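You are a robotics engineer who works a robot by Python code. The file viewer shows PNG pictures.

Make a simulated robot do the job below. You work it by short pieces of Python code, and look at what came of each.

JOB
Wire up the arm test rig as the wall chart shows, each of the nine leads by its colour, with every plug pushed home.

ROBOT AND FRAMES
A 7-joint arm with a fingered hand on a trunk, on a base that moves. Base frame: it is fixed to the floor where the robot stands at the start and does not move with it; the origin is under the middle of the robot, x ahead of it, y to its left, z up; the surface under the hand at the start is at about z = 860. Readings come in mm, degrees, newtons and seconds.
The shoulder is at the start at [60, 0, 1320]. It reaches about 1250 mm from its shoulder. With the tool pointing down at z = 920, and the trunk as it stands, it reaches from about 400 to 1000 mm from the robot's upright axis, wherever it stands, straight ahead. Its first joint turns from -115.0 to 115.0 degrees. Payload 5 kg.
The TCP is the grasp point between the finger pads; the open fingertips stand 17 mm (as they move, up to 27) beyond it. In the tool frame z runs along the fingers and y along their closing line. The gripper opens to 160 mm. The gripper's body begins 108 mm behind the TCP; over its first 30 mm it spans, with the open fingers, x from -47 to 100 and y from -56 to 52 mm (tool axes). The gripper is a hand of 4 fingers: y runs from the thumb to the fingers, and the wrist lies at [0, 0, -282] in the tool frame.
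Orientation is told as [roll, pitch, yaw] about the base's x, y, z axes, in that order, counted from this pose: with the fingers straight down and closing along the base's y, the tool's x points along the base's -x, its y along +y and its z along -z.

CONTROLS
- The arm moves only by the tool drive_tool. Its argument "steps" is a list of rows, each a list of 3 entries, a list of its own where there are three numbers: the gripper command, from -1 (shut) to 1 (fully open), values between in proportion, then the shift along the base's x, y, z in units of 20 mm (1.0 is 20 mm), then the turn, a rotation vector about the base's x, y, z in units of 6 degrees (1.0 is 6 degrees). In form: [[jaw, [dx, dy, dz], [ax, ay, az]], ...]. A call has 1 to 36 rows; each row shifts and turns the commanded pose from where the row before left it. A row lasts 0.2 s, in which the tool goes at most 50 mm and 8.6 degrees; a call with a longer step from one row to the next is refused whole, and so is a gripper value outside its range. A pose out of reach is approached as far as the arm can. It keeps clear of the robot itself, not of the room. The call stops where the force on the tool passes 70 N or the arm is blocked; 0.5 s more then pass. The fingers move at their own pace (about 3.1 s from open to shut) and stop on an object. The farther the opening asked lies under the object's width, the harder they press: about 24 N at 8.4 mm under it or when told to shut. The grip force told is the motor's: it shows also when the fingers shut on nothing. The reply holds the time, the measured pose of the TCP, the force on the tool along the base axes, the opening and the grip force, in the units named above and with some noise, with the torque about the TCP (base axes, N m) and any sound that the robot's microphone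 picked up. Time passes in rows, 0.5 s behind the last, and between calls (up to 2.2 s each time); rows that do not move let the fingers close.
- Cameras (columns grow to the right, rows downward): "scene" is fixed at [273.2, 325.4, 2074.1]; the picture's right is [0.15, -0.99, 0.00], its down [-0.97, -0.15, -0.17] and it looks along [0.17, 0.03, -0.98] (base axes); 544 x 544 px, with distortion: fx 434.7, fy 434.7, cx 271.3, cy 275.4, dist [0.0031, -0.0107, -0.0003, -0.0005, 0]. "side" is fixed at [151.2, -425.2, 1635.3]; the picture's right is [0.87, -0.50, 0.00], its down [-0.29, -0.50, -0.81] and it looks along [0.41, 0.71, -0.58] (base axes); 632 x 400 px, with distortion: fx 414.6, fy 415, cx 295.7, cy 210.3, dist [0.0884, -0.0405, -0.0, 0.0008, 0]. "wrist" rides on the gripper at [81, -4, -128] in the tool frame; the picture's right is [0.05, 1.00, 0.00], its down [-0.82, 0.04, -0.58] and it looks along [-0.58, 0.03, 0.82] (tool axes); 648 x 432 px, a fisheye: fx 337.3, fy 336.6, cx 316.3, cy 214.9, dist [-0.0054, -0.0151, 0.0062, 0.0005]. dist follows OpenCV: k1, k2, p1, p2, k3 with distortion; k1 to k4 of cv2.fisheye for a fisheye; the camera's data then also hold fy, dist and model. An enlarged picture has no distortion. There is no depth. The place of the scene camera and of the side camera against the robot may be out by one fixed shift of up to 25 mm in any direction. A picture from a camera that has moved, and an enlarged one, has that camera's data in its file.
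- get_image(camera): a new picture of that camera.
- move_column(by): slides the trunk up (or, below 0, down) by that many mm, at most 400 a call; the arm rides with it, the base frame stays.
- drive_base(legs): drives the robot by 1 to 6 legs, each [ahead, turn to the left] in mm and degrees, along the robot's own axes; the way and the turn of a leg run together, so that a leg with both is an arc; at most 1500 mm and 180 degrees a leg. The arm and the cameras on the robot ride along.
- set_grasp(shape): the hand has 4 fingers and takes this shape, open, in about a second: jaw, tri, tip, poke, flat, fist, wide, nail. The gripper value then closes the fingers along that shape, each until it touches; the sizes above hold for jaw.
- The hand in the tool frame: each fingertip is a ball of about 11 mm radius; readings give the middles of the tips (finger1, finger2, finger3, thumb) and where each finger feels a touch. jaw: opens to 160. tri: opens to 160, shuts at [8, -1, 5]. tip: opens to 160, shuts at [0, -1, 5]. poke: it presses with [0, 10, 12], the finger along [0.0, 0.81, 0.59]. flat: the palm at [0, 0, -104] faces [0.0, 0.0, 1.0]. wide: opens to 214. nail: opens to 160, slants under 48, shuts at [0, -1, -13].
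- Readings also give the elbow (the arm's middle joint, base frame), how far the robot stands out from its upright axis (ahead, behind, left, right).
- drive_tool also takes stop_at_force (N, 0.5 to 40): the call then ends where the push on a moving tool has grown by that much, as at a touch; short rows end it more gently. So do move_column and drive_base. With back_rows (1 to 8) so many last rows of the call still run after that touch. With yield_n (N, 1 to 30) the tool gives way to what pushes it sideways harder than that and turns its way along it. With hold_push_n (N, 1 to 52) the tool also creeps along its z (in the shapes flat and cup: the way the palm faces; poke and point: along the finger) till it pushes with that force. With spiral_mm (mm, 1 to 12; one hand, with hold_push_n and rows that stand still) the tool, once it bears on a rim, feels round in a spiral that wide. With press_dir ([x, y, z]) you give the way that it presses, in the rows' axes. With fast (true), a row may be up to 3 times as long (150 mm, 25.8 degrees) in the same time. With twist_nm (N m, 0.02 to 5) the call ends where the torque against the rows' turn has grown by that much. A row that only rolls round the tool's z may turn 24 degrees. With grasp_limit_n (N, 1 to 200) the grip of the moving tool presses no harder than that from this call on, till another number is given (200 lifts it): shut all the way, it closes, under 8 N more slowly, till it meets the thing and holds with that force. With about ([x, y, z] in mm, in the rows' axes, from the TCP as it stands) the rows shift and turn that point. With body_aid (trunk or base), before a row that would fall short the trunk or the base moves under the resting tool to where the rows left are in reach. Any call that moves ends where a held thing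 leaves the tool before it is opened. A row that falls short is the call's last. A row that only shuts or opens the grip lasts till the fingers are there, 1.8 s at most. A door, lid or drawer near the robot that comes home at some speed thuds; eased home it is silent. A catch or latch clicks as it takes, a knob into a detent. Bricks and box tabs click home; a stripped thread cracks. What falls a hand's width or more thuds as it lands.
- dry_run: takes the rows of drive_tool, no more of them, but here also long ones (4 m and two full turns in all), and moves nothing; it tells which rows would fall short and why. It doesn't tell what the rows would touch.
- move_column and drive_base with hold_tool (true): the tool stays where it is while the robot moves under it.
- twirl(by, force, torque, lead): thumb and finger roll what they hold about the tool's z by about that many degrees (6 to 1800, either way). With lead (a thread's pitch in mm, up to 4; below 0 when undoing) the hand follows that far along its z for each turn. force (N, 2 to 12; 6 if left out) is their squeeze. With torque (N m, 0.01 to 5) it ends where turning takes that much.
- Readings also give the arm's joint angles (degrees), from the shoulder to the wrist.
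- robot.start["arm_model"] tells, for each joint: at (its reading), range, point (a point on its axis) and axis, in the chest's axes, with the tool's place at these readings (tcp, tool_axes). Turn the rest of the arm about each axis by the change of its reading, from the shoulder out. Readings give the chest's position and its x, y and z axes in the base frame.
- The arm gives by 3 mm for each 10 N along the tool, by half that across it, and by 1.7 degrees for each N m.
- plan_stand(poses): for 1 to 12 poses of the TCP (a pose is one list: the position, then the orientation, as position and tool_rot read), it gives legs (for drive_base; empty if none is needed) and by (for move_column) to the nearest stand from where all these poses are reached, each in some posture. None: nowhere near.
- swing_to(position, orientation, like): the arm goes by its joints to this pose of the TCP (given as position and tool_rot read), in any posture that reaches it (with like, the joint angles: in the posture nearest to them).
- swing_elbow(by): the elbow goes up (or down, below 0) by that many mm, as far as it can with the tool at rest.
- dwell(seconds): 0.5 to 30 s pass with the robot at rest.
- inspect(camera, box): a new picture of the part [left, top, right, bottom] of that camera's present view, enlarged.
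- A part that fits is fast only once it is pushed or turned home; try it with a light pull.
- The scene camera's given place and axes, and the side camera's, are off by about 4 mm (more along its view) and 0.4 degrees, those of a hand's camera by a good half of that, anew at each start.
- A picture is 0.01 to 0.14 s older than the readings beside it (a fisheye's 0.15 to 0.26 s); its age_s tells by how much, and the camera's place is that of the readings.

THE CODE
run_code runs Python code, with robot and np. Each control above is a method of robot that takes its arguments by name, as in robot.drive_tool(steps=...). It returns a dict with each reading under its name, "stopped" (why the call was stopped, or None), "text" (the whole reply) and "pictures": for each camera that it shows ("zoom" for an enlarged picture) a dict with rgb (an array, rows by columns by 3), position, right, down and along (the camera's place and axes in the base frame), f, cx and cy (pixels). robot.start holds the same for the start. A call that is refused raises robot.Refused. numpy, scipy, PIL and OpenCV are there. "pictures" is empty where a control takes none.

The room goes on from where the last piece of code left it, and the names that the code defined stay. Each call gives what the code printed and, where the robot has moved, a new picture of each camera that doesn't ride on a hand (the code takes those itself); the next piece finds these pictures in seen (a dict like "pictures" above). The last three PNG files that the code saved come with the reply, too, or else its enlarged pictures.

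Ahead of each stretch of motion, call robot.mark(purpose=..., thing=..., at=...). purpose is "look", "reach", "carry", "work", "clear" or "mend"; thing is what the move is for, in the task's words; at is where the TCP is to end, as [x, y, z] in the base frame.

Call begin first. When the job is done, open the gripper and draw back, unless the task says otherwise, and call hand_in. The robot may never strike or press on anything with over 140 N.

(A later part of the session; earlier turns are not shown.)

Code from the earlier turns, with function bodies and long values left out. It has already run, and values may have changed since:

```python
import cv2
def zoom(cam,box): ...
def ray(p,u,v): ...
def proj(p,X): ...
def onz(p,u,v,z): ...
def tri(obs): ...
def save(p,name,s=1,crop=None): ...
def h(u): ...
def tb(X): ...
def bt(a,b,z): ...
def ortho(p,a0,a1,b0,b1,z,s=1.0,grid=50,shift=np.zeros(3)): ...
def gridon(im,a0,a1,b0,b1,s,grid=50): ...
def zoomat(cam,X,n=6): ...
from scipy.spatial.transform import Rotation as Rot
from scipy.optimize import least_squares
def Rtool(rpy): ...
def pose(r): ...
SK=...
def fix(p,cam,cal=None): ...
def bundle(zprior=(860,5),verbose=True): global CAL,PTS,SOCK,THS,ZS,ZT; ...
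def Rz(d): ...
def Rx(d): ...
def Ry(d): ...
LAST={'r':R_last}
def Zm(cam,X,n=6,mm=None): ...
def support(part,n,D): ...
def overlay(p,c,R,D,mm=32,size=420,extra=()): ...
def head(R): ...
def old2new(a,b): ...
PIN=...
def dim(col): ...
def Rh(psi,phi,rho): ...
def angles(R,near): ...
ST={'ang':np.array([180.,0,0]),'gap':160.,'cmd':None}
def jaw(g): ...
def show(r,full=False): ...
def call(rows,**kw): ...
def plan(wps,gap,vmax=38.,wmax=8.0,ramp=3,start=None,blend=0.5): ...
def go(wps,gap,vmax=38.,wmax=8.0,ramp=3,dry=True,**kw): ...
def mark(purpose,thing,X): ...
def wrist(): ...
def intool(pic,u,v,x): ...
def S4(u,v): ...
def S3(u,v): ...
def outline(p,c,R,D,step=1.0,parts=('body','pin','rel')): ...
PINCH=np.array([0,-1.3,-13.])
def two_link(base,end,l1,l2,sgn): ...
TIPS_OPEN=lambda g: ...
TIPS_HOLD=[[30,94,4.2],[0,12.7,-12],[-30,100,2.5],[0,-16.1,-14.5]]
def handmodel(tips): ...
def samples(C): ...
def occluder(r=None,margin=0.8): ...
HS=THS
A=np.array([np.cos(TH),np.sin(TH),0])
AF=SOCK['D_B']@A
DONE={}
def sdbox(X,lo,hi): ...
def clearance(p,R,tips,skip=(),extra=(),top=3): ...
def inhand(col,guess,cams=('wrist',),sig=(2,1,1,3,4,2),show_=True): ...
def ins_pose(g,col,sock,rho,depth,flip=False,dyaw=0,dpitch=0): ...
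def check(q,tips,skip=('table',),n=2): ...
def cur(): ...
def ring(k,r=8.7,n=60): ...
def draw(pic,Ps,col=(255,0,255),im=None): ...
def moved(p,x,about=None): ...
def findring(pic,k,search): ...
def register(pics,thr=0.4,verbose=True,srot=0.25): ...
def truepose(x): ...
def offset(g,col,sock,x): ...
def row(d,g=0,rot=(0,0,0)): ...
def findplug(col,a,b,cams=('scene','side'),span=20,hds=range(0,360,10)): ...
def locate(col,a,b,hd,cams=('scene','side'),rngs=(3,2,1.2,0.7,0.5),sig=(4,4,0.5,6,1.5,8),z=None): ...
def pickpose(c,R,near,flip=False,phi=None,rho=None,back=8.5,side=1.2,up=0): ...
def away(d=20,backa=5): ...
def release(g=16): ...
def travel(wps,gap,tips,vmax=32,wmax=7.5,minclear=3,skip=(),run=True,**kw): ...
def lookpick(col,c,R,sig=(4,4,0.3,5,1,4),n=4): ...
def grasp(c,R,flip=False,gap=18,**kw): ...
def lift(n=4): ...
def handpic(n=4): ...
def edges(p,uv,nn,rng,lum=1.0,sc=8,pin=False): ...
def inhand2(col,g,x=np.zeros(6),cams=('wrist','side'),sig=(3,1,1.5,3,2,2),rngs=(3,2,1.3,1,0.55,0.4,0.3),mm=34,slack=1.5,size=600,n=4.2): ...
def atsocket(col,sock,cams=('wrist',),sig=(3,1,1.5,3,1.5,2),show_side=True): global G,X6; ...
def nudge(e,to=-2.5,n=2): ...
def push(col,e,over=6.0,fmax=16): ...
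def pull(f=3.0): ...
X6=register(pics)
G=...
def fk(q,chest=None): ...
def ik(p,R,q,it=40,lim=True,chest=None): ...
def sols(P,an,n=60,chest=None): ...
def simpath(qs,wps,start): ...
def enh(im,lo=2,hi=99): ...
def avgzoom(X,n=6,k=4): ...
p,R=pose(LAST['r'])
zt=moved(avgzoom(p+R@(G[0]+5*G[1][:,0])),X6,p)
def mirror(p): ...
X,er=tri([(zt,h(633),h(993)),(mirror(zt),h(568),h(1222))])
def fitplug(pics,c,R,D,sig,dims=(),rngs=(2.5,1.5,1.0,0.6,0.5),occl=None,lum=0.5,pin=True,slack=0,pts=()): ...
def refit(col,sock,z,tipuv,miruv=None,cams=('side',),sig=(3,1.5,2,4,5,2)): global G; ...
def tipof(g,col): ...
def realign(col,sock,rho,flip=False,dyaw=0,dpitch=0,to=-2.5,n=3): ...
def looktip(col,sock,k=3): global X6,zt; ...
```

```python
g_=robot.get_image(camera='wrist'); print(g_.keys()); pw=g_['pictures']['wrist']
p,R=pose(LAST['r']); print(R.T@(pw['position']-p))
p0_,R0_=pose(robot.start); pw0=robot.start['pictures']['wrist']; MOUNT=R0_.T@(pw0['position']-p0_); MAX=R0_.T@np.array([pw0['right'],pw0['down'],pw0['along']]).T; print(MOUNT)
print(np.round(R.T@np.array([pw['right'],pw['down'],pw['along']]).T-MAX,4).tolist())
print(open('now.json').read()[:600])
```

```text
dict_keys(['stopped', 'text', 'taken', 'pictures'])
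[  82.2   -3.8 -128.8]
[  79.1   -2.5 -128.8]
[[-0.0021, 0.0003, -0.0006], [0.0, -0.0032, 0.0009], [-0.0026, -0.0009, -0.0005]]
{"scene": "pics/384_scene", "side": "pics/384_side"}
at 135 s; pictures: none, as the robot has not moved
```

```python
MOUNT=np.array([81,-4,-128.]); u_,_,vt=np.linalg.svd(MAX); MAX=u_@vt
def campose():
    pw=robot.get_image(camera='wrist')['pictures']['wrist']
    u_,_,vt=np.linalg.svd(np.array([pw['right'],pw['down'],pw['along']]).T@MAX.T); R=u_@vt
    return pw['position']-R@MOUNT,R
def truepose(x):
    p,R=campose(); return p+x[:3],Rot.from_rotvec(np.radians(x[3:])).as_matrix()@R
def occluder(r=None,margin=0.8,pr=None):
    p,R=campose() if pr is None else pr
    P,rr,n=samples(handmodel(LAST['r']['fingertips'])); W_=p+P@R.T
    def f(pic,X):
        o=pic['position']; d=X-o; L=np.linalg.norm(d,axis=1); d=d/L[:,None]
        use=np.ones(len(W_),bool) if pic.get('cam')!='wrist' else ~np.isin(n,['cam','palm','wrist','back'])
        V=W_[use]-o; t=np.clip(d@V.T,0,L[:,None]); dist=np.sqrt(np.maximum((V*V).sum(1)[None]-2*t*(d@V.T)+t*t,0))
        return ((dist-rr[use][None]).min(1)>(margin if pic.get('cam')=='wrist' else margin+1.5)).astype(float)
    return f
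def register(pics,thr=0.45,verbose=True,srot=0.25):
    x=np.zeros(6); about=campose()[0]
    for search in (5,2,1.2):
        ob={}
        for p in pics:
            q=moved(p,x,about)
            for k in SK:
                if k in DONE or (SOCK[k]-q['position'])@q['along']<20: continue
                m=findring(q,k,search); p['hp']=q.get('hp')
                if m and m[1]>thr and m[1]>ob.get(k,(0,0,0,0))[3]: ob[k]=(p,k,m[0],m[1])
        ob=list(ob.values())
        if not ob: print('no rings'); return x
        def res(x): return np.concatenate([(proj(moved(p,x,about),SOCK[k])-uv)/(0.08*p['f']/np.linalg.norm(SOCK[k]-p['position']))*sc for p,k,uv,sc in ob]+[x[:3]/2,x[3:]/srot])
        s=least_squares(res,x,loss='soft_l1'); x=s.x
    sd=np.sqrt(np.diag(np.linalg.inv(s.jac.T@s.jac)))
    if verbose: print('true-minus-cam(tb)',np.round(tb(x[:3]),2).tolist(),np.round(tb(x[3:]),2).tolist(),'sd',np.round(sd[:3],2).tolist(),' '.join('%s:%.2f/%.1f'%(k,sc,np.linalg.norm(e)) for (p,k,uv,sc),e in zip(ob,s.fun[:-6].reshape(-1,2))))
    return x
LUM=lambda col:0.5 if col not in('black','grey','white') else 1.0
def ginfo(g,col):
    u=g[1][:,0]; return 'centre %s tip %s phi %.1f delta %.1f'%(np.round(g[0],1).tolist(),np.round(tipof(g,col),1).tolist(),np.degrees(np.arctan2(u[2],abs(u[0]))),np.degrees(np.arcsin(u[1])))
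def inhand2(col,g,x=np.zeros(6),cams=('wrist','side'),sig=(3,1,1.5,3,2,2),rngs=(3,2,1.3,1,0.55,0.4,0.3),mm=34,slack=1.5,size=600,n=4.2):
    p0,R0_=campose(); p,R=truepose(x); c=p+R@g[0]; Rp=R@g[1]
    pics=[moved(avgzoom(p0+R0_@(g[0]+4*g[1][:,0]),n,2),x,p0) if k=='wrist' else Zm(k,c,6) for k in cams]
    c,Rp,D,sd=fitplug(pics,c,Rp,dim(col),sig,rngs=rngs,occl=occluder(pr=(p,R)),slack=slack,lum=LUM(col))
    g=(R.T@(c-p),R.T@Rp); print('in hand:',ginfo(g,col),'sd',np.round(sd,2).tolist(),'off',tb(fitplug.off))
    return g,[overlay(q,c+(0 if q['cam']=='wrist' else fitplug.off),Rp,D,mm=mm,size=size) for q in pics],pics
def regnear(sock,span=5):
    global X6
    i=SK.index(sock); ks=[SK[j] for j in range(max(0,i-span),min(len(SK),i+span+1)) if SK[j] not in DONE]
    pics=[Zm('wrist',SOCK[k],6) for k in ks]; X6=register(pics); return ks,pics
def atsocket(col,sock,cams=('wrist',),sig=(3,1,1.5,3,1.5,2),show_side=True):
    global G
    ks,pics=regnear(sock,4); p=campose()[0]
    G,ims,_=inhand2(col,G,X6,cams=cams,sig=sig,slack=0.5,size=520)
    e=offset(G,col,sock,X6)
    pt,Rt=truepose(X6); z=moved(pics[ks.index(sock)],X6,p); D=dim(col); tip=pt+Rt@tipof(G,col)
    f,_=outline(z,pt+Rt@G[0],Rt@G[1],D); im=draw(z,pt+Rt@G[0]+f(D)@(Rt@G[1]).T,im=enh(z['rgb'])); im=draw(z,np.vstack([ring(k,7.6,16) for k in ks]),(0,255,255),im)
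    ims.append(cv2.resize(im,(520,520)))
    if show_side and 'side' not in cams:
        q=Zm('side',tip,6); ims.append(overlay(q,pt+Rt@G[0],Rt@G[1],D,mm=45,size=520,extra=[SOCK[sock]]))
    save(np.hstack(ims),'z.png'); return e
def looktip(col,sock,k=3):
    global zt
    regnear(sock); p,R=campose()
    zt=moved(avgzoom(p+R@(G[0]+7*G[1][:,0]),k=k),X6,p); D=dim(col); pt,Rt=truepose(X6)
    tipc=pt+Rt@(G[0]+G[1][:,0]*(D['hl']+D['pl']-D['pr']))
    print('predicted tip (2x)',proj(zt,tipc)*2+.5,'mirror',proj(mirror(zt),tipc)*2+.5,'socket',proj(zt,SOCK[sock])*2+.5); offset(G,col,sock,X6)
    save(enh(zt['rgb']),'z.png',2)
def refit(col,sock,z,tipuv,miruv=None,cams=('side',),sig=(3,1.5,2,4,5,2),msig=4.0):
    global G
    pt,Rt=truepose(X6); D=dim(col); P=[D['hl']+D['pl']-D['pr'],0,0]
    pts=[(z,P,np.array(tipuv),1.0)]
    if miruv is not None: pts.append((mirror(z),P,np.array(miruv),msig))
    pics=[z]+[Zm(k,pt+Rt@G[0],6) for k in cams]
    c,Rp,D,sd=fitplug(pics,pt+Rt@G[0],Rt@G[1],D,sig,rngs=(2,1.3,1,0.55,0.4,0.3),occl=occluder(pr=(pt,Rt)),slack=0.7,pts=pts,pin=False,lum=LUM(col))
    G=(Rt.T@(c-pt),Rt.T@Rp); print(ginfo(G,col),np.round(sd,2).tolist(),tb(fitplug.off))
    save(np.hstack([overlay(q,c+(0 if q['cam']=='wrist' else fitplug.off),Rp,D,mm=26,size=500) for q in pics]),'z.png')
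    return offset(G,col,sock,X6)
def handpic(n=4):
    p,R=campose(); return Zm('wrist',p+R@np.array([6 if ST['ang'][1]>0 else -6,0,5.]),n)
looktip('green','M_A')
e=refit('green','M_A',zt,(h(684),h(955)),(h(645),h(1135)),msig=6)
```

```text
true-minus-cam(tb) [1.76, -0.06, -2.53] [0.06, 0.02, -0.06] sd [0.17, 0.35, 0.25] S_0V:0.68/0.3 S_12V:0.51/0.2 D_DIR:0.75/0.3 D_STEP:0.84/0.5 D_VP:0.81/0.5 D_GND:0.80/0.2 D_A:0.68/0.2 M_A:0.74/0.2
predicted tip (2x) [634.5 951.5] mirror [ 601.3 1115.6] socket [ 659.9 1050.6]
tip-socket (a,b,z) [-3.87, -0.79, -1.83] yaw 7.0 pitch 0.2
centre [-5.0, -0.4, 5.8] tip [-33.7, -0.1, 12.6] phi 13.3 delta 0.5 [0.38, 0.05, 0.4, 1.28, 0.38, 0.14] [ 0.4 -0.2  0.3]
tip-socket (a,b,z) [-4.44, 0.58, -0.03] yaw 7.6 pitch 0.8
at 135 s; pictures: z.png
```

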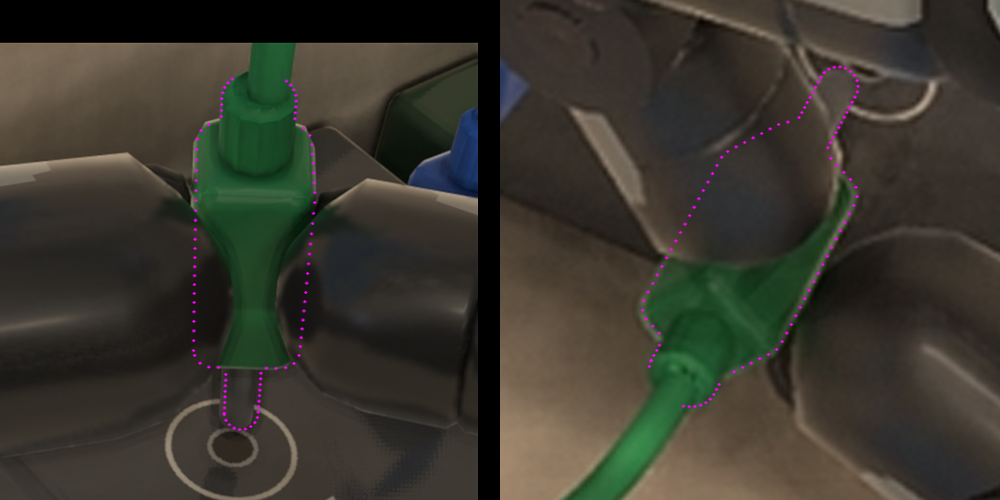

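```python
e=refit('green','M_A',zt,(h(671.4),h(954.7)),(h(632.4),h(1134.7)),msig=6)
def enter(col,e,dyaw=0,depth=4.0,fstop=4):
    t=np.tan(np.radians(dyaw)); a0=cur()[0]@A
    d0=np.array([-1.0-e[0],-e[1]-1.0*t*0-2.0*t*0,-e[2]]); rows=[]
    # the ball centre of the tip (2 mm behind its end) is to cross the face on the axis
    d0[1]+= (PIN[col][1]*0.5-1.0)*t
    k=max(1,int(np.ceil(abs(d0[0])/3))); rows+=[row(d0/k)]*k
    k=int(np.ceil((depth+1)/2)); rows+=[row(np.array([1,t,0])*(depth+1)/k)]*k
    r=call(rows,stop_at_force=fstop); show(r); print('   depth by reading',round(cur()[0]@A-a0+e[0],1),'torque',r['wrist_torque']); return r
if abs(e[1])<1.2 and abs(e[2])<1.2:
    r=enter('green',e,7)
    z=avgzoom(SOCK['M_A']-15*A,6,2); q=Zm('side',SOCK['M_A']-15*A,6)
    save(np.hstack([enh(z['rgb']),cv2.resize(q['rgb'][98:298,216:416],(648,648),interpolation=cv2.INTER_CUBIC)]),'z2.png')
```

```text
centre [-4.9, -0.6, 5.7] tip [-33.6, -0.7, 12.5] phi 13.4 delta -0.2 [0.38, 0.05, 0.41, 1.43, 0.37, 0.13] [ 0.5 -0.2  0.4]
tip-socket (a,b,z) [-4.46, 0.09, -0.38] yaw 7.1 pitch 0.2
t 137.0 pinch(tb) [ 717.4 -170.9  912.6] ang [187.9 -14.   41.9] F(tb) [-1.4  0.   0.7] gap 1.6 grip 18.1 stop stopped in row 5: the force on the tool changed by as much as was asked; the commanded pose now lies on the row's line, as far along as the tool got
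    touch: [-, [1.1, 5.4, -2.6], -, [0.5, -7.0, -2.1]]
    joints allow a turn about the tool's z of: [340.0, -80.0]
    stopped in row 5: the force on the tool changed by as much as was asked; the commanded pose now lies on the row's line, as far along as the tool got
   depth by reading 4.4 torque [-0.01, 0.05, -0.02]
at 137 s; pictures: scene, side, z.png, z2.png
```

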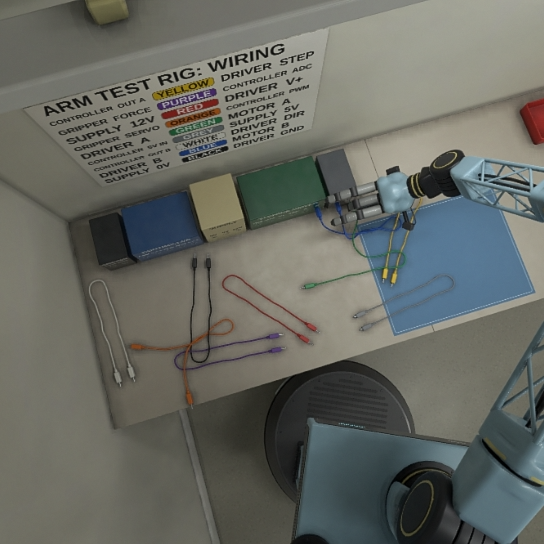

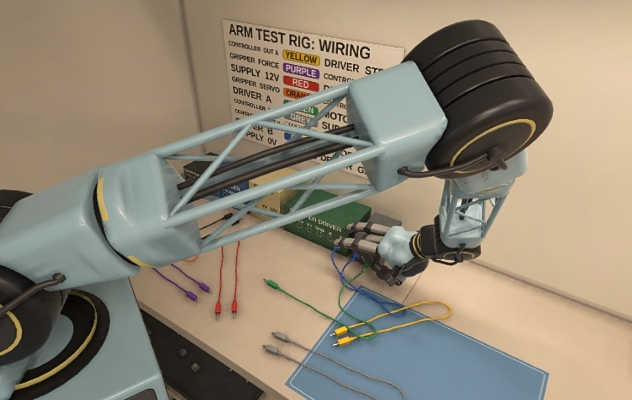

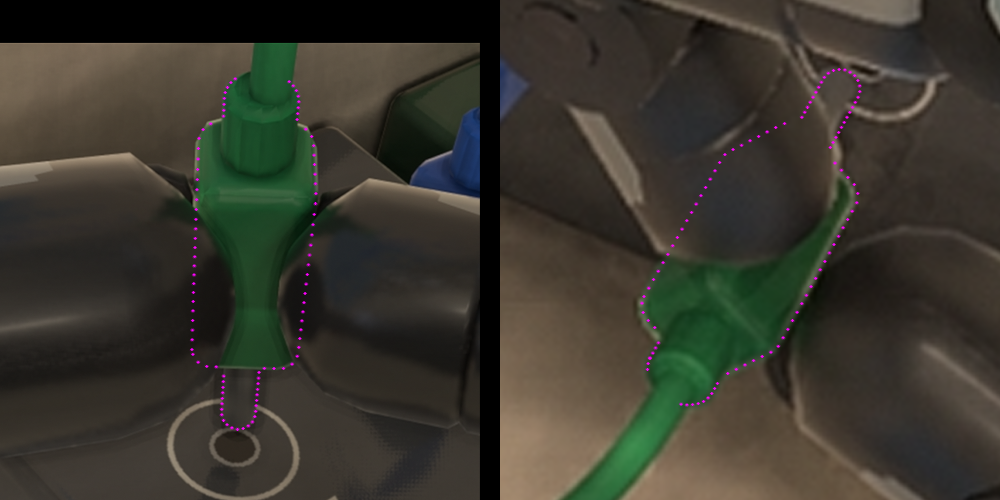

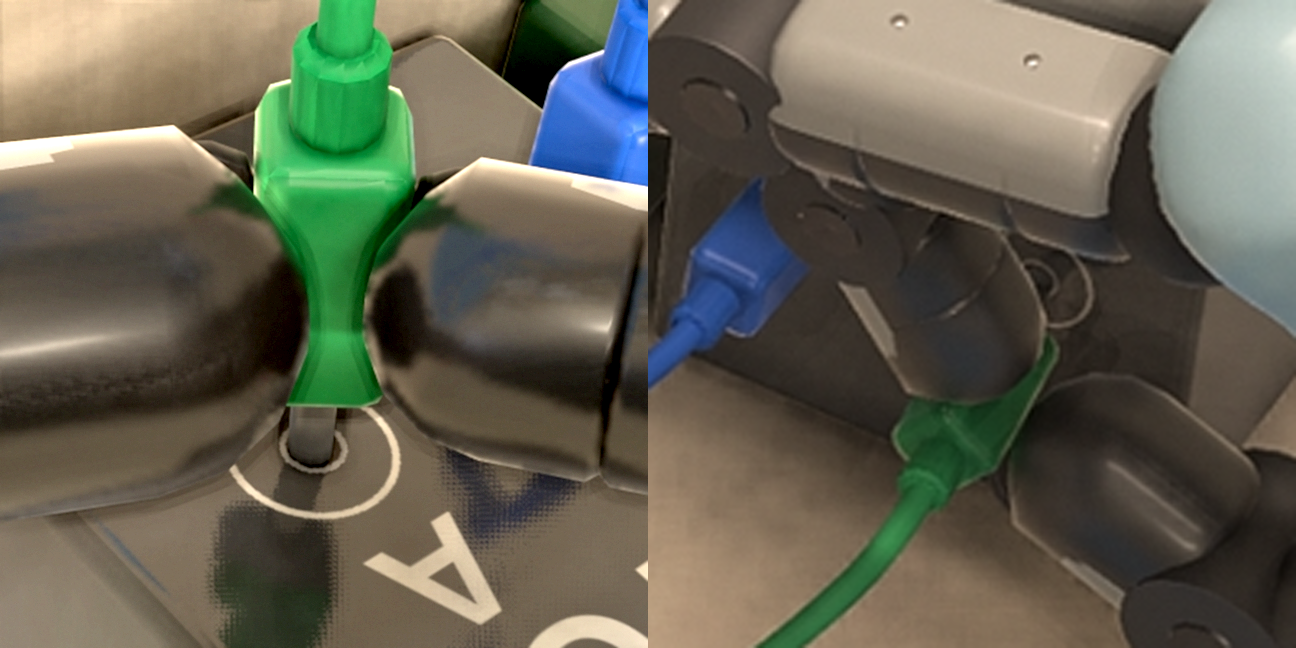

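```python
def depthnow(col,sock,fit=True):
    global G
    regnear(sock)
    if fit: G,ims,_=inhand2(col,G,X6,cams=('wrist',),sig=(1.5,0.7,0.7,2,2,3),rngs=(1.5,1.1,1.01,1.01),size=500)
    e=offset(G,col,sock,X6); return e,ims
e,ims=depthnow('green','M_A')
r=call([row((2,0.35,0))]*4,stop_at_force=11); show(r); print(r['wrist_torque'])
e,ims2=depthnow('green','M_A')
save(np.hstack([enh(i) for i in ims+ims2]),'z2.png')
```

```text
true-minus-cam(tb) [-0.33, -0.7, -0.36] [0.04, 0.0, 0.06] sd [0.16, 0.43, 0.24] S_0V:0.67/0.2 S_12V:0.71/0.2 D_DIR:0.74/0.4 D_STEP:0.84/0.5 D_VP:0.83/0.5 D_GND:0.81/0.1 D_A:0.69/0.3 M_A:0.54/0.1
in hand: centre [-4.8, -0.8, 5.4] tip [-33.6, -1.2, 11.9] phi 12.7 delta -0.9 sd [0.54, 0.15, 0.53, 1.26, 0.82, 0.52] off [0. 0. 0.]
tip-socket (a,b,z) [4.04, 0.21, -0.33] yaw 6.3 pitch 0.3
t 138.2 pinch(tb) [ 720.4 -171.3  911.8] ang [187.7 -13.8  42.2] F(tb) [-12.   -0.8   1.1] gap 1.1 grip 23.6 stop None
    touch: [-, [0.9, 5.0, -1.7], -, [-0.7, -7.3, -1.6]]
    joints allow a turn about the tool's z of: [340.0, -80.0]
[0.0, -0.01, -0.09]
true-minus-cam(tb) [0.18, 1.87, -1.37] [0.11, 0.01, 0.1] sd [0.16, 0.49, 0.25] S_0V:0.66/0.3 S_12V:0.70/0.2 D_DIR:0.74/0.3 D_STEP:0.84/0.5 D_VP:0.83/0.5 D_GND:0.81/0.2 D_A:0.69/0.2 M_A:0.46/0.4
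in hand: centre [-4.2, -0.8, 5.0] tip [-33.0, -1.4, 11.3] phi 12.2 delta -1.2 sd [0.54, 0.13, 0.53, 1.06, 0.8, 0.47] off [0. 0. 0.]
tip-socket (a,b,z) [7.23, 0.21, -0.61] yaw 5.8 pitch 0.3
at 138 s; pictures: scene, side, z2.png
```

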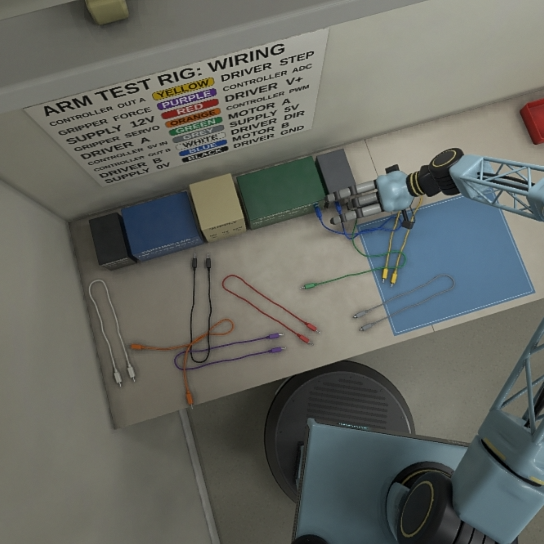

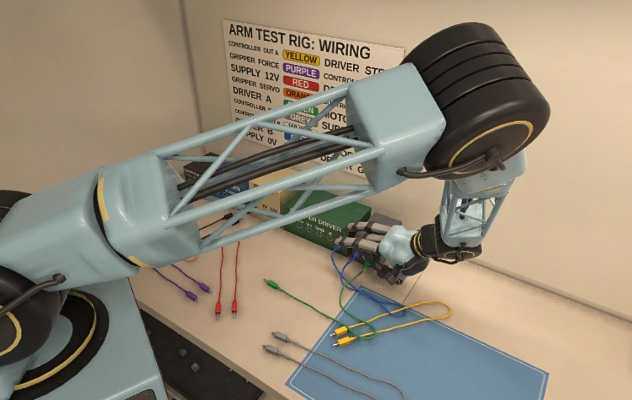

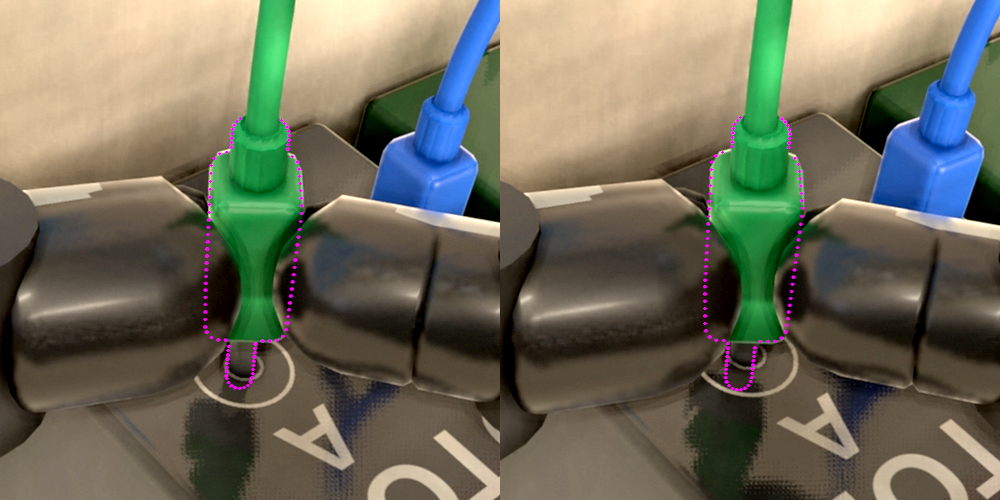

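```python
pt,Rt=truepose(X6)
_,an,R1,p1=ins_pose(G,'green','M_A',43,7.2,True,0.5,0.3)
_,_,R2,p2=ins_pose(G,'green','M_A',43,16,True,0.5,0.3); print(clearance(p2,R2,LAST['r']['fingertips']))
rv=np.degrees(Rot.from_matrix(R1@Rt.T).as_rotvec()); d=p1-pt; print(rv,tb(d))
d=d-bt(1.5,1.0,0)
r=call([[-1,(d/3/20).tolist(),(rv/3/6).tolist()]]*3+[row((2.8,0,0))]*4,stop_at_force=8); show(r)
e,ims=depthnow('green','M_A'); save(enh(ims[0]),'z2.png')
```

```text
[(7.7, 'driver', 'f3d'), (8.5, 'motor', 'thd'), (20.3, 'table', 'thm')]
[ 0.7  0.4 -5.3] [-0.4  2.9  0.6]
t 140.1 pinch(tb) [ 723.7 -168.8  912.7] ang [182.8 -14.1  42.9] F(tb) [1.6 0.3 0. ] gap 0.6 grip 24.2 stop stopped in row 7: the force on the tool changed by as much as was asked; the commanded pose now lies on the row's line, as far along as the tool got
    touch: [-, [0.9, 5.2, -0.9], -, [-2.2, -6.7, -1.4]]
    joints allow a turn about the tool's z of: [340.0, -90.0]
    stopped in row 7: the force on the tool changed by as much as was asked; the commanded pose now lies on the row's line, as far along as the tool got
true-minus-cam(tb) [0.67, 0.39, -0.76] [0.08, 0.0, 0.15] sd [0.27, 1.2, 0.47] S_0V:0.70/0.4 S_12V:0.73/0.2 D_DIR:0.75/0.6 D_STEP:0.84/0.8 D_VP:0.82/0.5 D_GND:0.81/0.2 D_A:0.71/0.1
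in hand: centre [-2.6, -0.9, 4.8] tip [-31.4, -1.4, 11.2] phi 12.5 delta -1.0 sd [0.52, 0.12, 0.56, 1.09, 0.99, 0.44] off [0. 0. 0.]
tip-socket (a,b,z) [10.43, -1.22, 0.1] yaw 0.8 pitch 0.5
at 140 s; pictures: scene, side, z2.png
```

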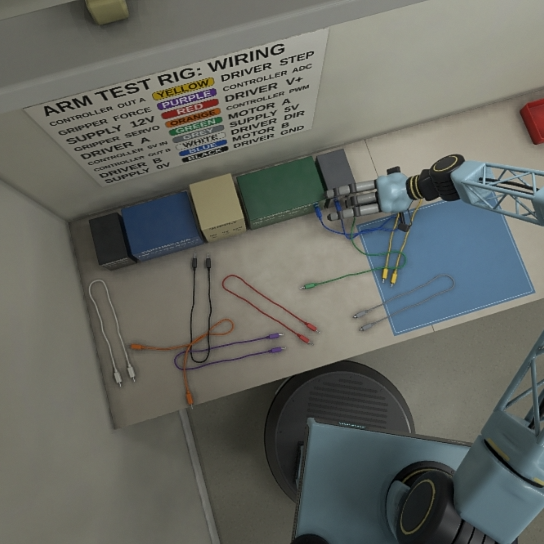

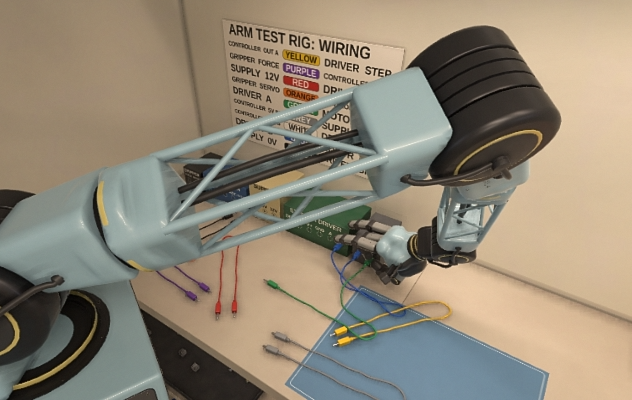

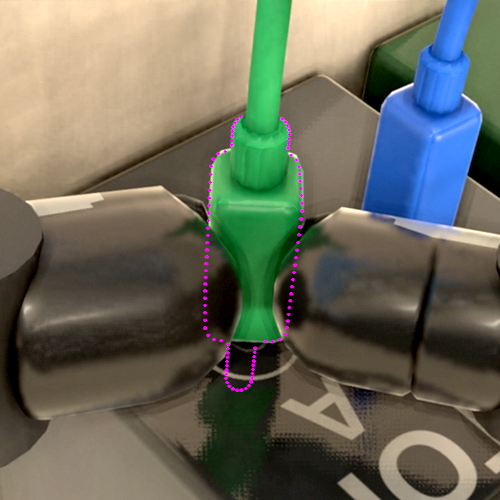

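```python
r=call([row((2.75,0,0))]*4,stop_at_force=19); show(r)
e,ims=depthnow('green','M_A'); q=Zm('side',SOCK['M_A']-15*A,6)
save(np.hstack([enh(ims[0]),cv2.resize(q['rgb'][98:298,216:416],(500,500),interpolation=cv2.INTER_CUBIC)]),'z2.png')
```

```text
t 141.3 pinch(tb) [ 731.3 -168.6  914.7] ang [182.7 -14.   42.8] F(tb) [-7.3  0.6  0.4] gap 0.6 grip 24.4 stop None
    touch: [-, [2.0, 3.7, -0.9], -, [0.0, -8.2, -1.0]]
    joints allow a turn about the tool's z of: [340.0, -90.0]
true-minus-cam(tb) [1.13, 0.97, -1.01] [0.03, 0.0, 0.06] sd [0.24, 1.28, 0.49] S_0V:0.68/0.3 S_12V:0.71/0.3 D_DIR:0.74/0.6 D_STEP:0.85/0.7 D_VP:0.84/0.4 D_GND:0.82/0.1 D_A:0.71/0.4
in hand: centre [-1.3, -0.9, 4.4] tip [-30.4, -1.8, 9.3] phi 9.4 delta -1.7 sd [0.55, 0.12, 0.55, 1.06, 1.21, 0.45] off [0. 0. 0.]
tip-socket (a,b,z) [16.9, -2.88, 1.68] yaw -1.6 pitch 2.2
at 142 s; pictures: scene, side, z2.png
```

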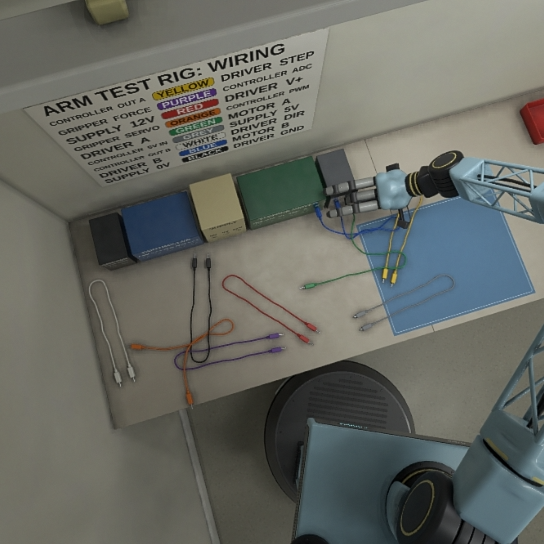

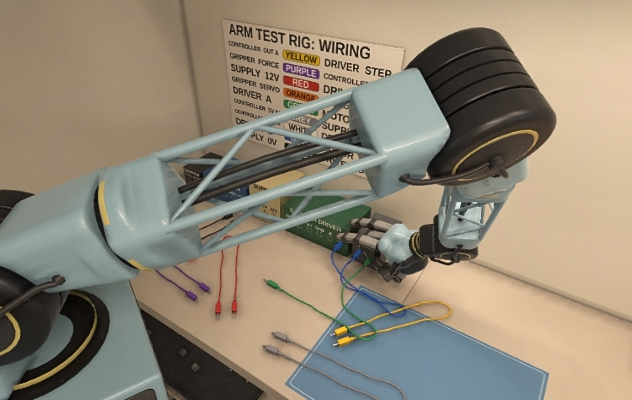

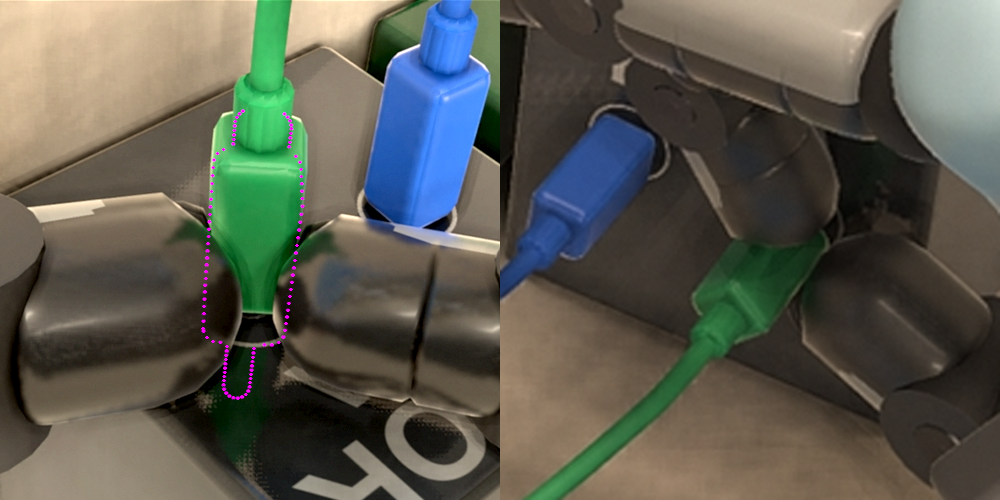

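```python
def insock(col,sock,d0,cams=('wrist','side'),roll=None):
    """depth of a plug that sits in its socket"""
    D=dim(col); c=SOCK[sock]+(d0-D['pl']-D['hl'])*A; pt,Rt=truepose(X6); p0=campose()[0]
    R=Rz(HS)@Rx(roll if roll is not None else 0)
    pics=[moved(avgzoom(c-X6[:3],4.2,2),X6,p0) if k=='wrist' else Zm(k,c,6) for k in cams]
    c,R,D,sd=fitplug(pics,c,R,D,(4,0.3,0.3,8,1.5,1.5),rngs=(3,2,1.3,1,0.55,0.4),occl=occluder(pr=(pt,Rt)),pin=False,slack=0.3,lum=LUM(col))
    dep=(c-SOCK[sock])@A+D['hl']+D['pl']; e=Rot.from_matrix(Rz(-HS)@R).as_euler('ZYX',degrees=True)
    print(sock,'depth %.1f of %d'%(dep,D['pl']),'yaw %.1f pitch %.1f roll %.1f'%(e[0],-e[1],e[2]),'sd %.2f'%sd[0])
    return c,R,[overlay(q,c,R,D,mm=30,size=450) for q in pics]
c,R,ims=insock('green','M_A',11,roll=43)
pt,Rt=truepose(X6); print('pinch in plug frame',R.T@(pt+Rt@PINCH-c))
save(np.hstack(ims),'z2.png')
```

```text
M_A depth 12.5 of 16 yaw 0.9 pitch 1.1 roll 42.6 sd 0.27
pinch in plug frame [-0.5 -0.9 18.6]
at 142 s; pictures: z2.png
```

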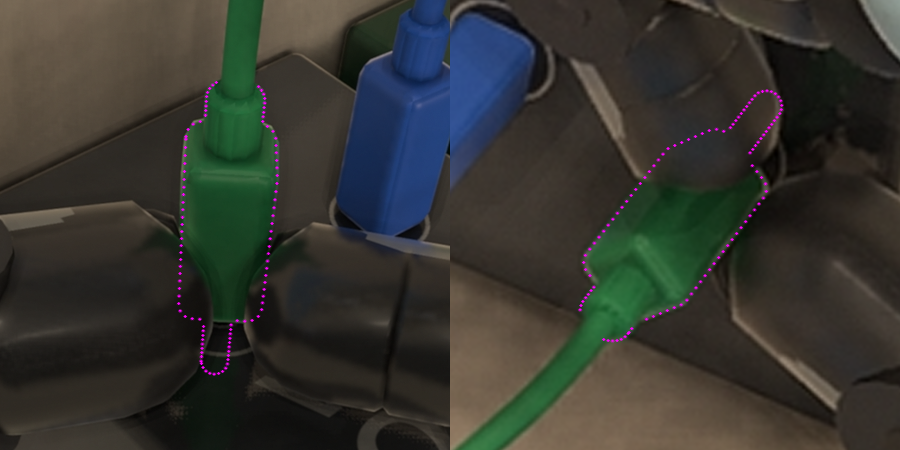

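```python
mark('mend','green lead plug into MOTOR A',SOCK['M_A']-22*A)
Pn=c+R@np.array([-9.5,-0.5,13.0]); ann=np.array([HS+181,-25,42.6]); Rn=Rh(*ann); pn=Pn-Rn@PINCH
print(clearance(pn+3.5*A,Rn,TIPS_HOLD),clearance(pn,Rn,TIPS_OPEN(10)))
rv=np.degrees(Rot.from_matrix(Rn@Rt.T).as_rotvec()); d=pn-pt
r=call([row((-2.8,0,0)),[jaw(10),[0,0,0],[0,0,0]]]+[[jaw(10),(d/3/20).tolist(),(rv/3/6).tolist()]]*3+[[-1,[0,0,0],[0,0,0]]]*3,grasp_limit_n=24); show(r); print(r['fingertips'])
z=handpic(5)
r=call([row((2.5,0,0))]*4,stop_at_force=19); show(r)
regnear('M_A'); c,R,ims=insock('green','M_A',15.5,roll=43)
save(np.hstack([cv2.resize(z['rgb'],(450,450))]+ims),'z2.png')
```

```text
[(11.0, 'motor', 'thd'), (13.8, 'driver', 'f3d'), (16.7, 'table', 'thm')] [(14.2, 'motor', 'thd'), (15.4, 'table', 'thm'), (17.7, 'M_B', 'f2d')]
t 145.6 pinch(tb) [ 723.  -165.1  910.7] ang [181.3 -24.9  42.5] F(tb) [ 0.4 -2.4 -0.2] gap 3.9 grip 22.8 stop None
    mean force: [0.29, -1.31, 0.26]
    touch: [-, [2.4, 4.3, -3.0], -, [-0.7, -7.8, -4.3]]
    joints allow a turn about the tool's z of: [350.0, -90.0]
[[30.2, 110.4, -2.8], [0.1, 12.6, -11.8], [-30.3, 100.9, 1.2], [0.2, -16.4, -13.8]]
t 146.7 pinch(tb) [ 726.7 -164.2  911.4] ang [181.  -24.6  42.5] F(tb) [-16.2  -2.6   1.3] gap 3.1 grip 24.1 stop None
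    touch: [-, [1.4, 4.2, -3.3], -, [-0.6, -8.1, -2.6]]
    joints allow a turn about the tool's z of: [350.0, -90.0]
    heard: snap
true-minus-cam(tb) [0.11, 0.45, -0.92] [0.04, 0.0, 0.16] sd [0.32, 1.02, 0.33] S_0V:0.76/0.2 S_12V:0.77/0.4 D_DIR:0.79/0.5 D_STEP:0.82/0.6 D_VP:0.80/0.7 D_GND:0.80/0.2 D_A:0.60/0.4
M_A depth 14.9 of 16 yaw -0.6 pitch 0.8 roll 43.9 sd 0.40
at 147 s; pictures: scene, side, z2.png
```

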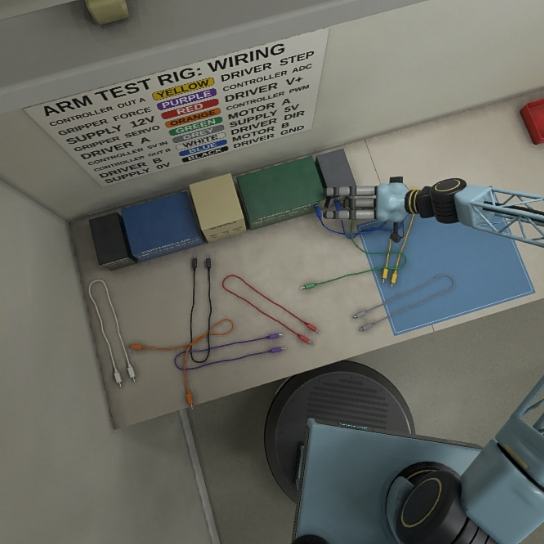

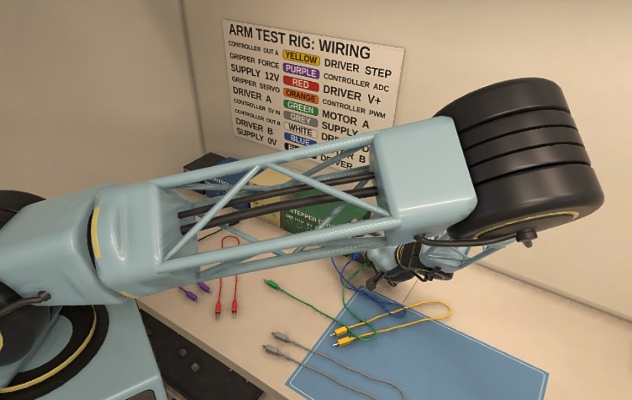

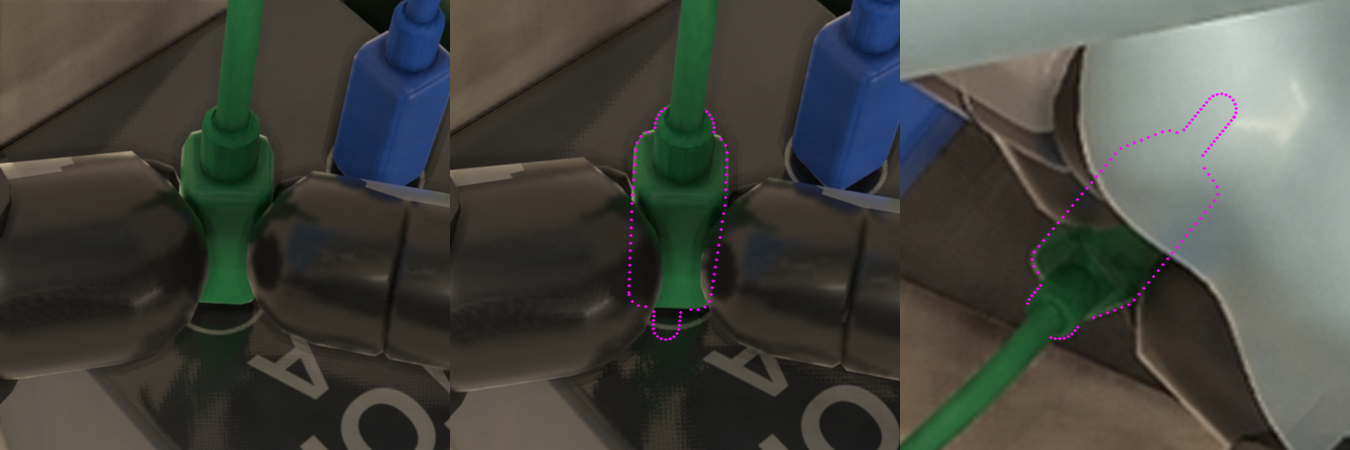

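```python
DONE['M_A']='green'
def pull():
    F=max(-tb(LAST['r']['contact_force'])[0],0); a0=cur()[0]@A; d=(F+2.5)/2.7
    r=call([row((-d/3,0,0))]*3); print('   pull: F',tb(r['contact_force']),'moved',round(cur()[0]@A-a0,1),[l for l in r['text'].split('\n') if 'heard' in l]); return r
def view(a,b,cam='scene',half=45,s=5):
    z=Zm(cam,bt(a,b,ZT+6),6 if half<90 else 3.2)
    return gridon(ortho(z,a-half,a+half,b-half,b+half,ZT+7,s),a-half,a+half,b-half,b+half,s,10 if half<60 else 50)
r=pull()
save(np.hstack([view(565,25),view(565,25,'side')]),'z.png')
```

```text
pull: F [ 4.2 -2.6  2.5] moved -0.3 []
at 148 s; pictures: scene, side, z.png
```

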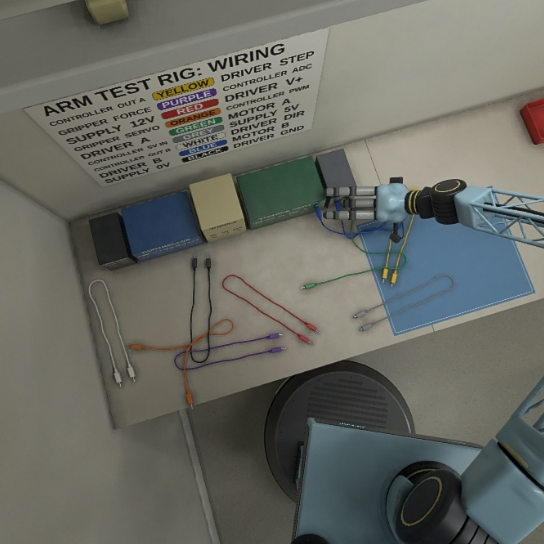

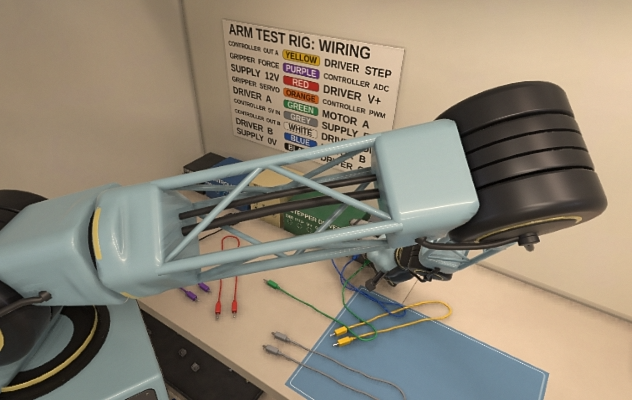

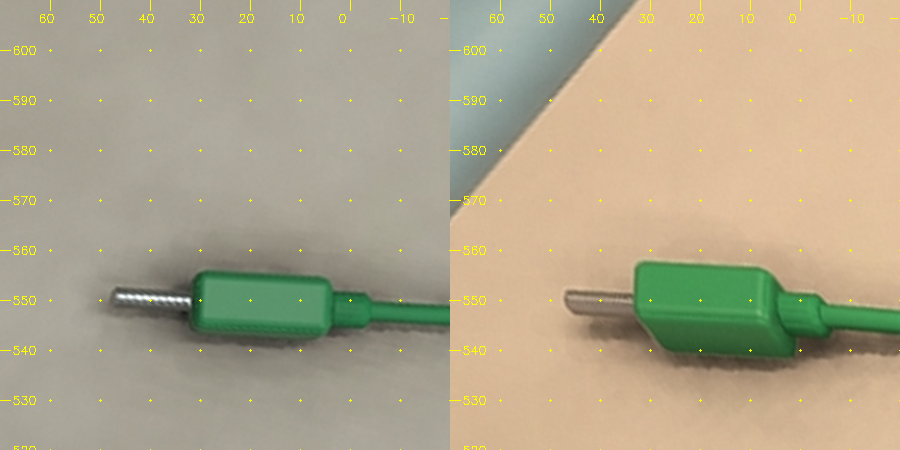

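```python
RHO0=11
def letgo(g=14):
    F=tb(LAST['r']['contact_force'])[0]
    r=call([row((max(F,0)/2.7,0,0),g=0),[jaw(g),[0,0,0],[0,0,0]]],grasp_limit_n=200); return r
def grasp(c,R,flip=False,gap=18,fpush=8,**kw):
    P0,a0=cur(); P0=campose()[0]+campose()[1]@PINCH; Pk,ak=pickpose(c,R,a0[0],flip,**kw)
    d=Pk-P0; rv=np.degrees(Rot.from_matrix(Rh(*ak)@Rh(*a0).T).as_rotvec())
    hz=-d[2]; n=max(2,int(np.ceil((hz-3)/5))); rows=[]
    for i in range(n):
        w=0.5 if i<2 else 0
        rows.append([jaw(gap),((np.r_[d[:2]*w,-(hz-3)/n])/20).tolist(),(rv*w/6).tolist()])
    rows+=[[jaw(gap),[0,0,-0.1],[0,0,0]]]*5
    r=call(rows,stop_at_force=4); show(r)
    zt_=cur()[0][2]-ZT
    if zt_>20: print('touch too high',zt_); return None
    r=call([[-1,[0,0,0],[0,0,0]]]*3,hold_push_n=fpush,press_dir=[0,0,-1],grasp_limit_n=24); show(r); print(r['fingertips'])
    return r
def lift(zs=(3,4,5,6)):
    r=call([[-1,[0,0,z/20],[0,0,0]] for z in zs]); show(r); print(r['fingertips']); return r
c,R,ims=locate('green',549.3,17.5,87)
Pk,ak=pickpose(c,R,HS+90,back=10)
mark('clear','green lead plug in MOTOR A',away()[0]); letgo()
mark('reach','green lead, second plug',Pk)
r=travel([away(22,4),(bt(625,-110,975),(HS+150,-2,26)),(bt(558,-5,925),(ak[0]+8,25,12)),(Pk+[0,0,18],ak)],18,TIPS_OPEN(18),skip=('M_A',))
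if r:
    c,R,im=lookpick('green',c,R); regnear('M_A',7); _,_,ims=insock('green','M_A',15.8,cams=('side','scene'),roll=43)
    save(np.hstack([cv2.resize(im,(450,450))]+ims),'z.png')
```

```text
green [549.5  18.  864.9] heading 86.6 pitch -0.1 roll -5.8 sd [0.12, 0.07, 0.14, 1.15, 0.54, 0.25]
rows 17 clear [(16.2, 'motor', 'thd', 0), (18.5, 'table', 'thd', 16)]
t 153.5 pinch(tb) [549.2   7.7 894.4] ang [86.3 28.  11. ] F(tb) [-0.1 -0.3 -0.3] gap 17.6 grip 0.1 stop None
    joints allow a turn about the tool's z of: [220.0, -240.0]
   rows 17 err [ 1.5 -0.4  0.9] [-0.3 -0.  -0. ] q [27.7, 67.7, 44.6, 129.4, 66.0, -12.0, -95.0]
wrist fit [549.1  17.2 864.9] heading 86.7 roll 0.9 shift [-0.4 -0.8 -0. ]
true-minus-cam(tb) [-0.11, 0.55, 0.43] [-0.11, -0.02, 0.14] sd [0.48, 0.13, 0.86] S_5V:0.52/0.2 S_0V:0.74/0.0 S_12V:0.76/0.6 D_DIR:0.82/0.9 D_STEP:0.83/0.6 D_VP:0.60/1.9
M_A depth 15.3 of 16 yaw -0.5 pitch 0.6 roll 44.1 sd 0.33
at 154 s; pictures: scene, side, z.png
```

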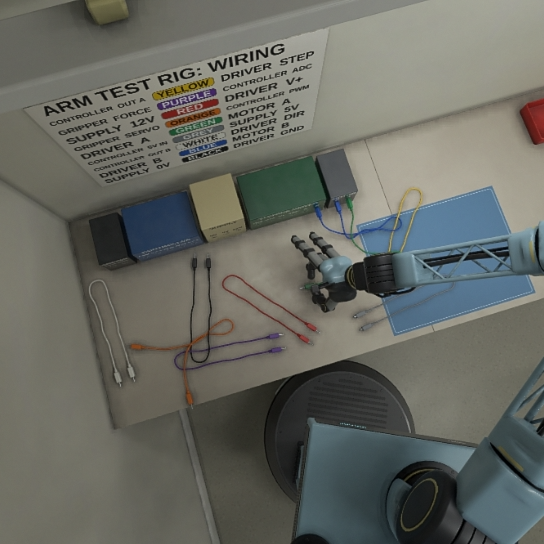

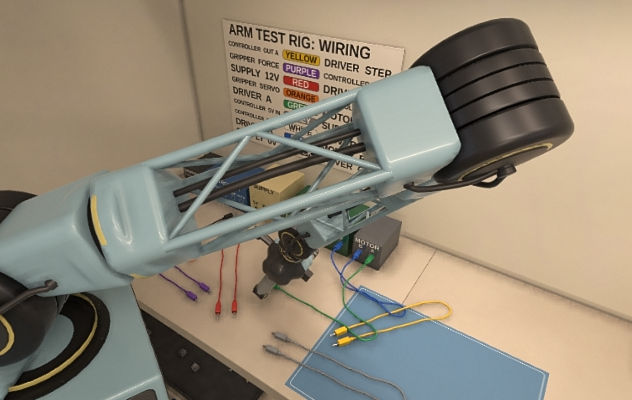

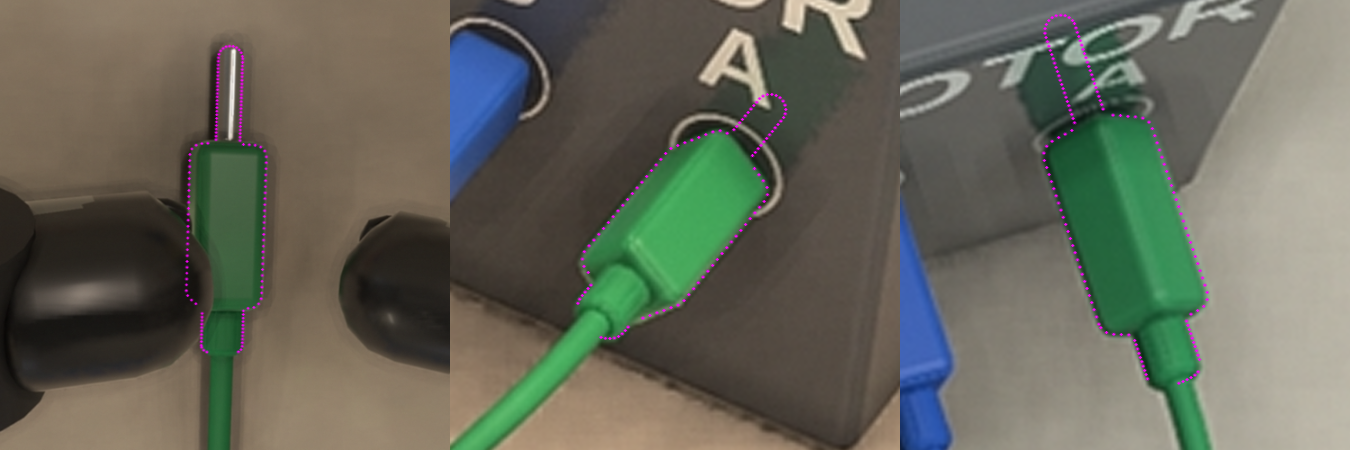

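```python
r=grasp(c,R,back=10); z0=handpic()
if r:
    mark('carry','green lead plug to DRIVER A',SOCK['D_A']-25*A)
    r=lift()
    GN=(np.array([3.,-1,1.5]),Rh(0,26,0).T)
    G,ims,pics=inhand2('green',GN,cams=('wrist','side','scene'),sig=(3,1.5,1.5,3,3,2),size=480)
    save(np.hstack([cv2.resize(z0['rgb'],(480,480))]+ims),'z.png')
```

```text
t 155.5 pinch(tb) [545.4   6.2 876.7] ang [86.8 27.8 10.9] F(tb) [ 1.  -0.6  2.5] gap 17.6 grip 0.0 stop stopped in row 7: the force on the tool changed by as much as was asked; the commanded pose now lies on the row's line, as far along as the tool got
    touch: [-, -, -, [-8.3, -21.7, -2.1]]
    joints allow a turn about the tool's z of: [190.0, -230.0]
    stopped in row 7: the force on the tool changed by as much as was asked; the commanded pose now lies on the row's line, as far along as the tool got
t 157.6 pinch(tb) [545.5   6.  875.5] ang [86.9 27.8 11.2] F(tb) [-1.1 -0.2  5.8] gap 7.2 grip 24.0 stop None
    mean force: [-0.13, 0.08, 7.66]
    touch: [-, [-1.3, 4.7, -8.1], [-35.7, 101.1, 9.4], [-3.6, -6.5, -6.4]]
    joints allow a turn about the tool's z of: [190.0, -230.0]
[[30.0, 96.0, 4.1], [-0.6, 13.4, -13.4], [-29.8, 102.3, 1.5], [-0.4, -16.5, -14.6]]
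t 158.9 pinch(tb) [545.3   6.1 891.2] ang [86.9 28.  11. ] F(tb) [ 0.8  0.2 -0.5] gap 6.9 grip 10.7 stop None
    touch: [-, [-0.4, 4.9, -4.6], -, [-1.3, -6.5, -3.8]]
    joints allow a turn about the tool's z of: [230.0, -230.0]
[[30.0, 94.4, 5.0], [0.0, 12.6, -13.0], [-30.2, 94.3, 4.9], [-0.4, -16.5, -14.6]]
in hand: centre [3.4, -0.3, 3.6] tip [29.9, -0.6, 16.4] phi 25.8 delta -0.6 sd [0.08, 0.04, 0.57, 0.73, 1.1, 0.14] off [-1.1 -0.1 -0.3]
at 159 s; pictures: scene, side, z.png
```

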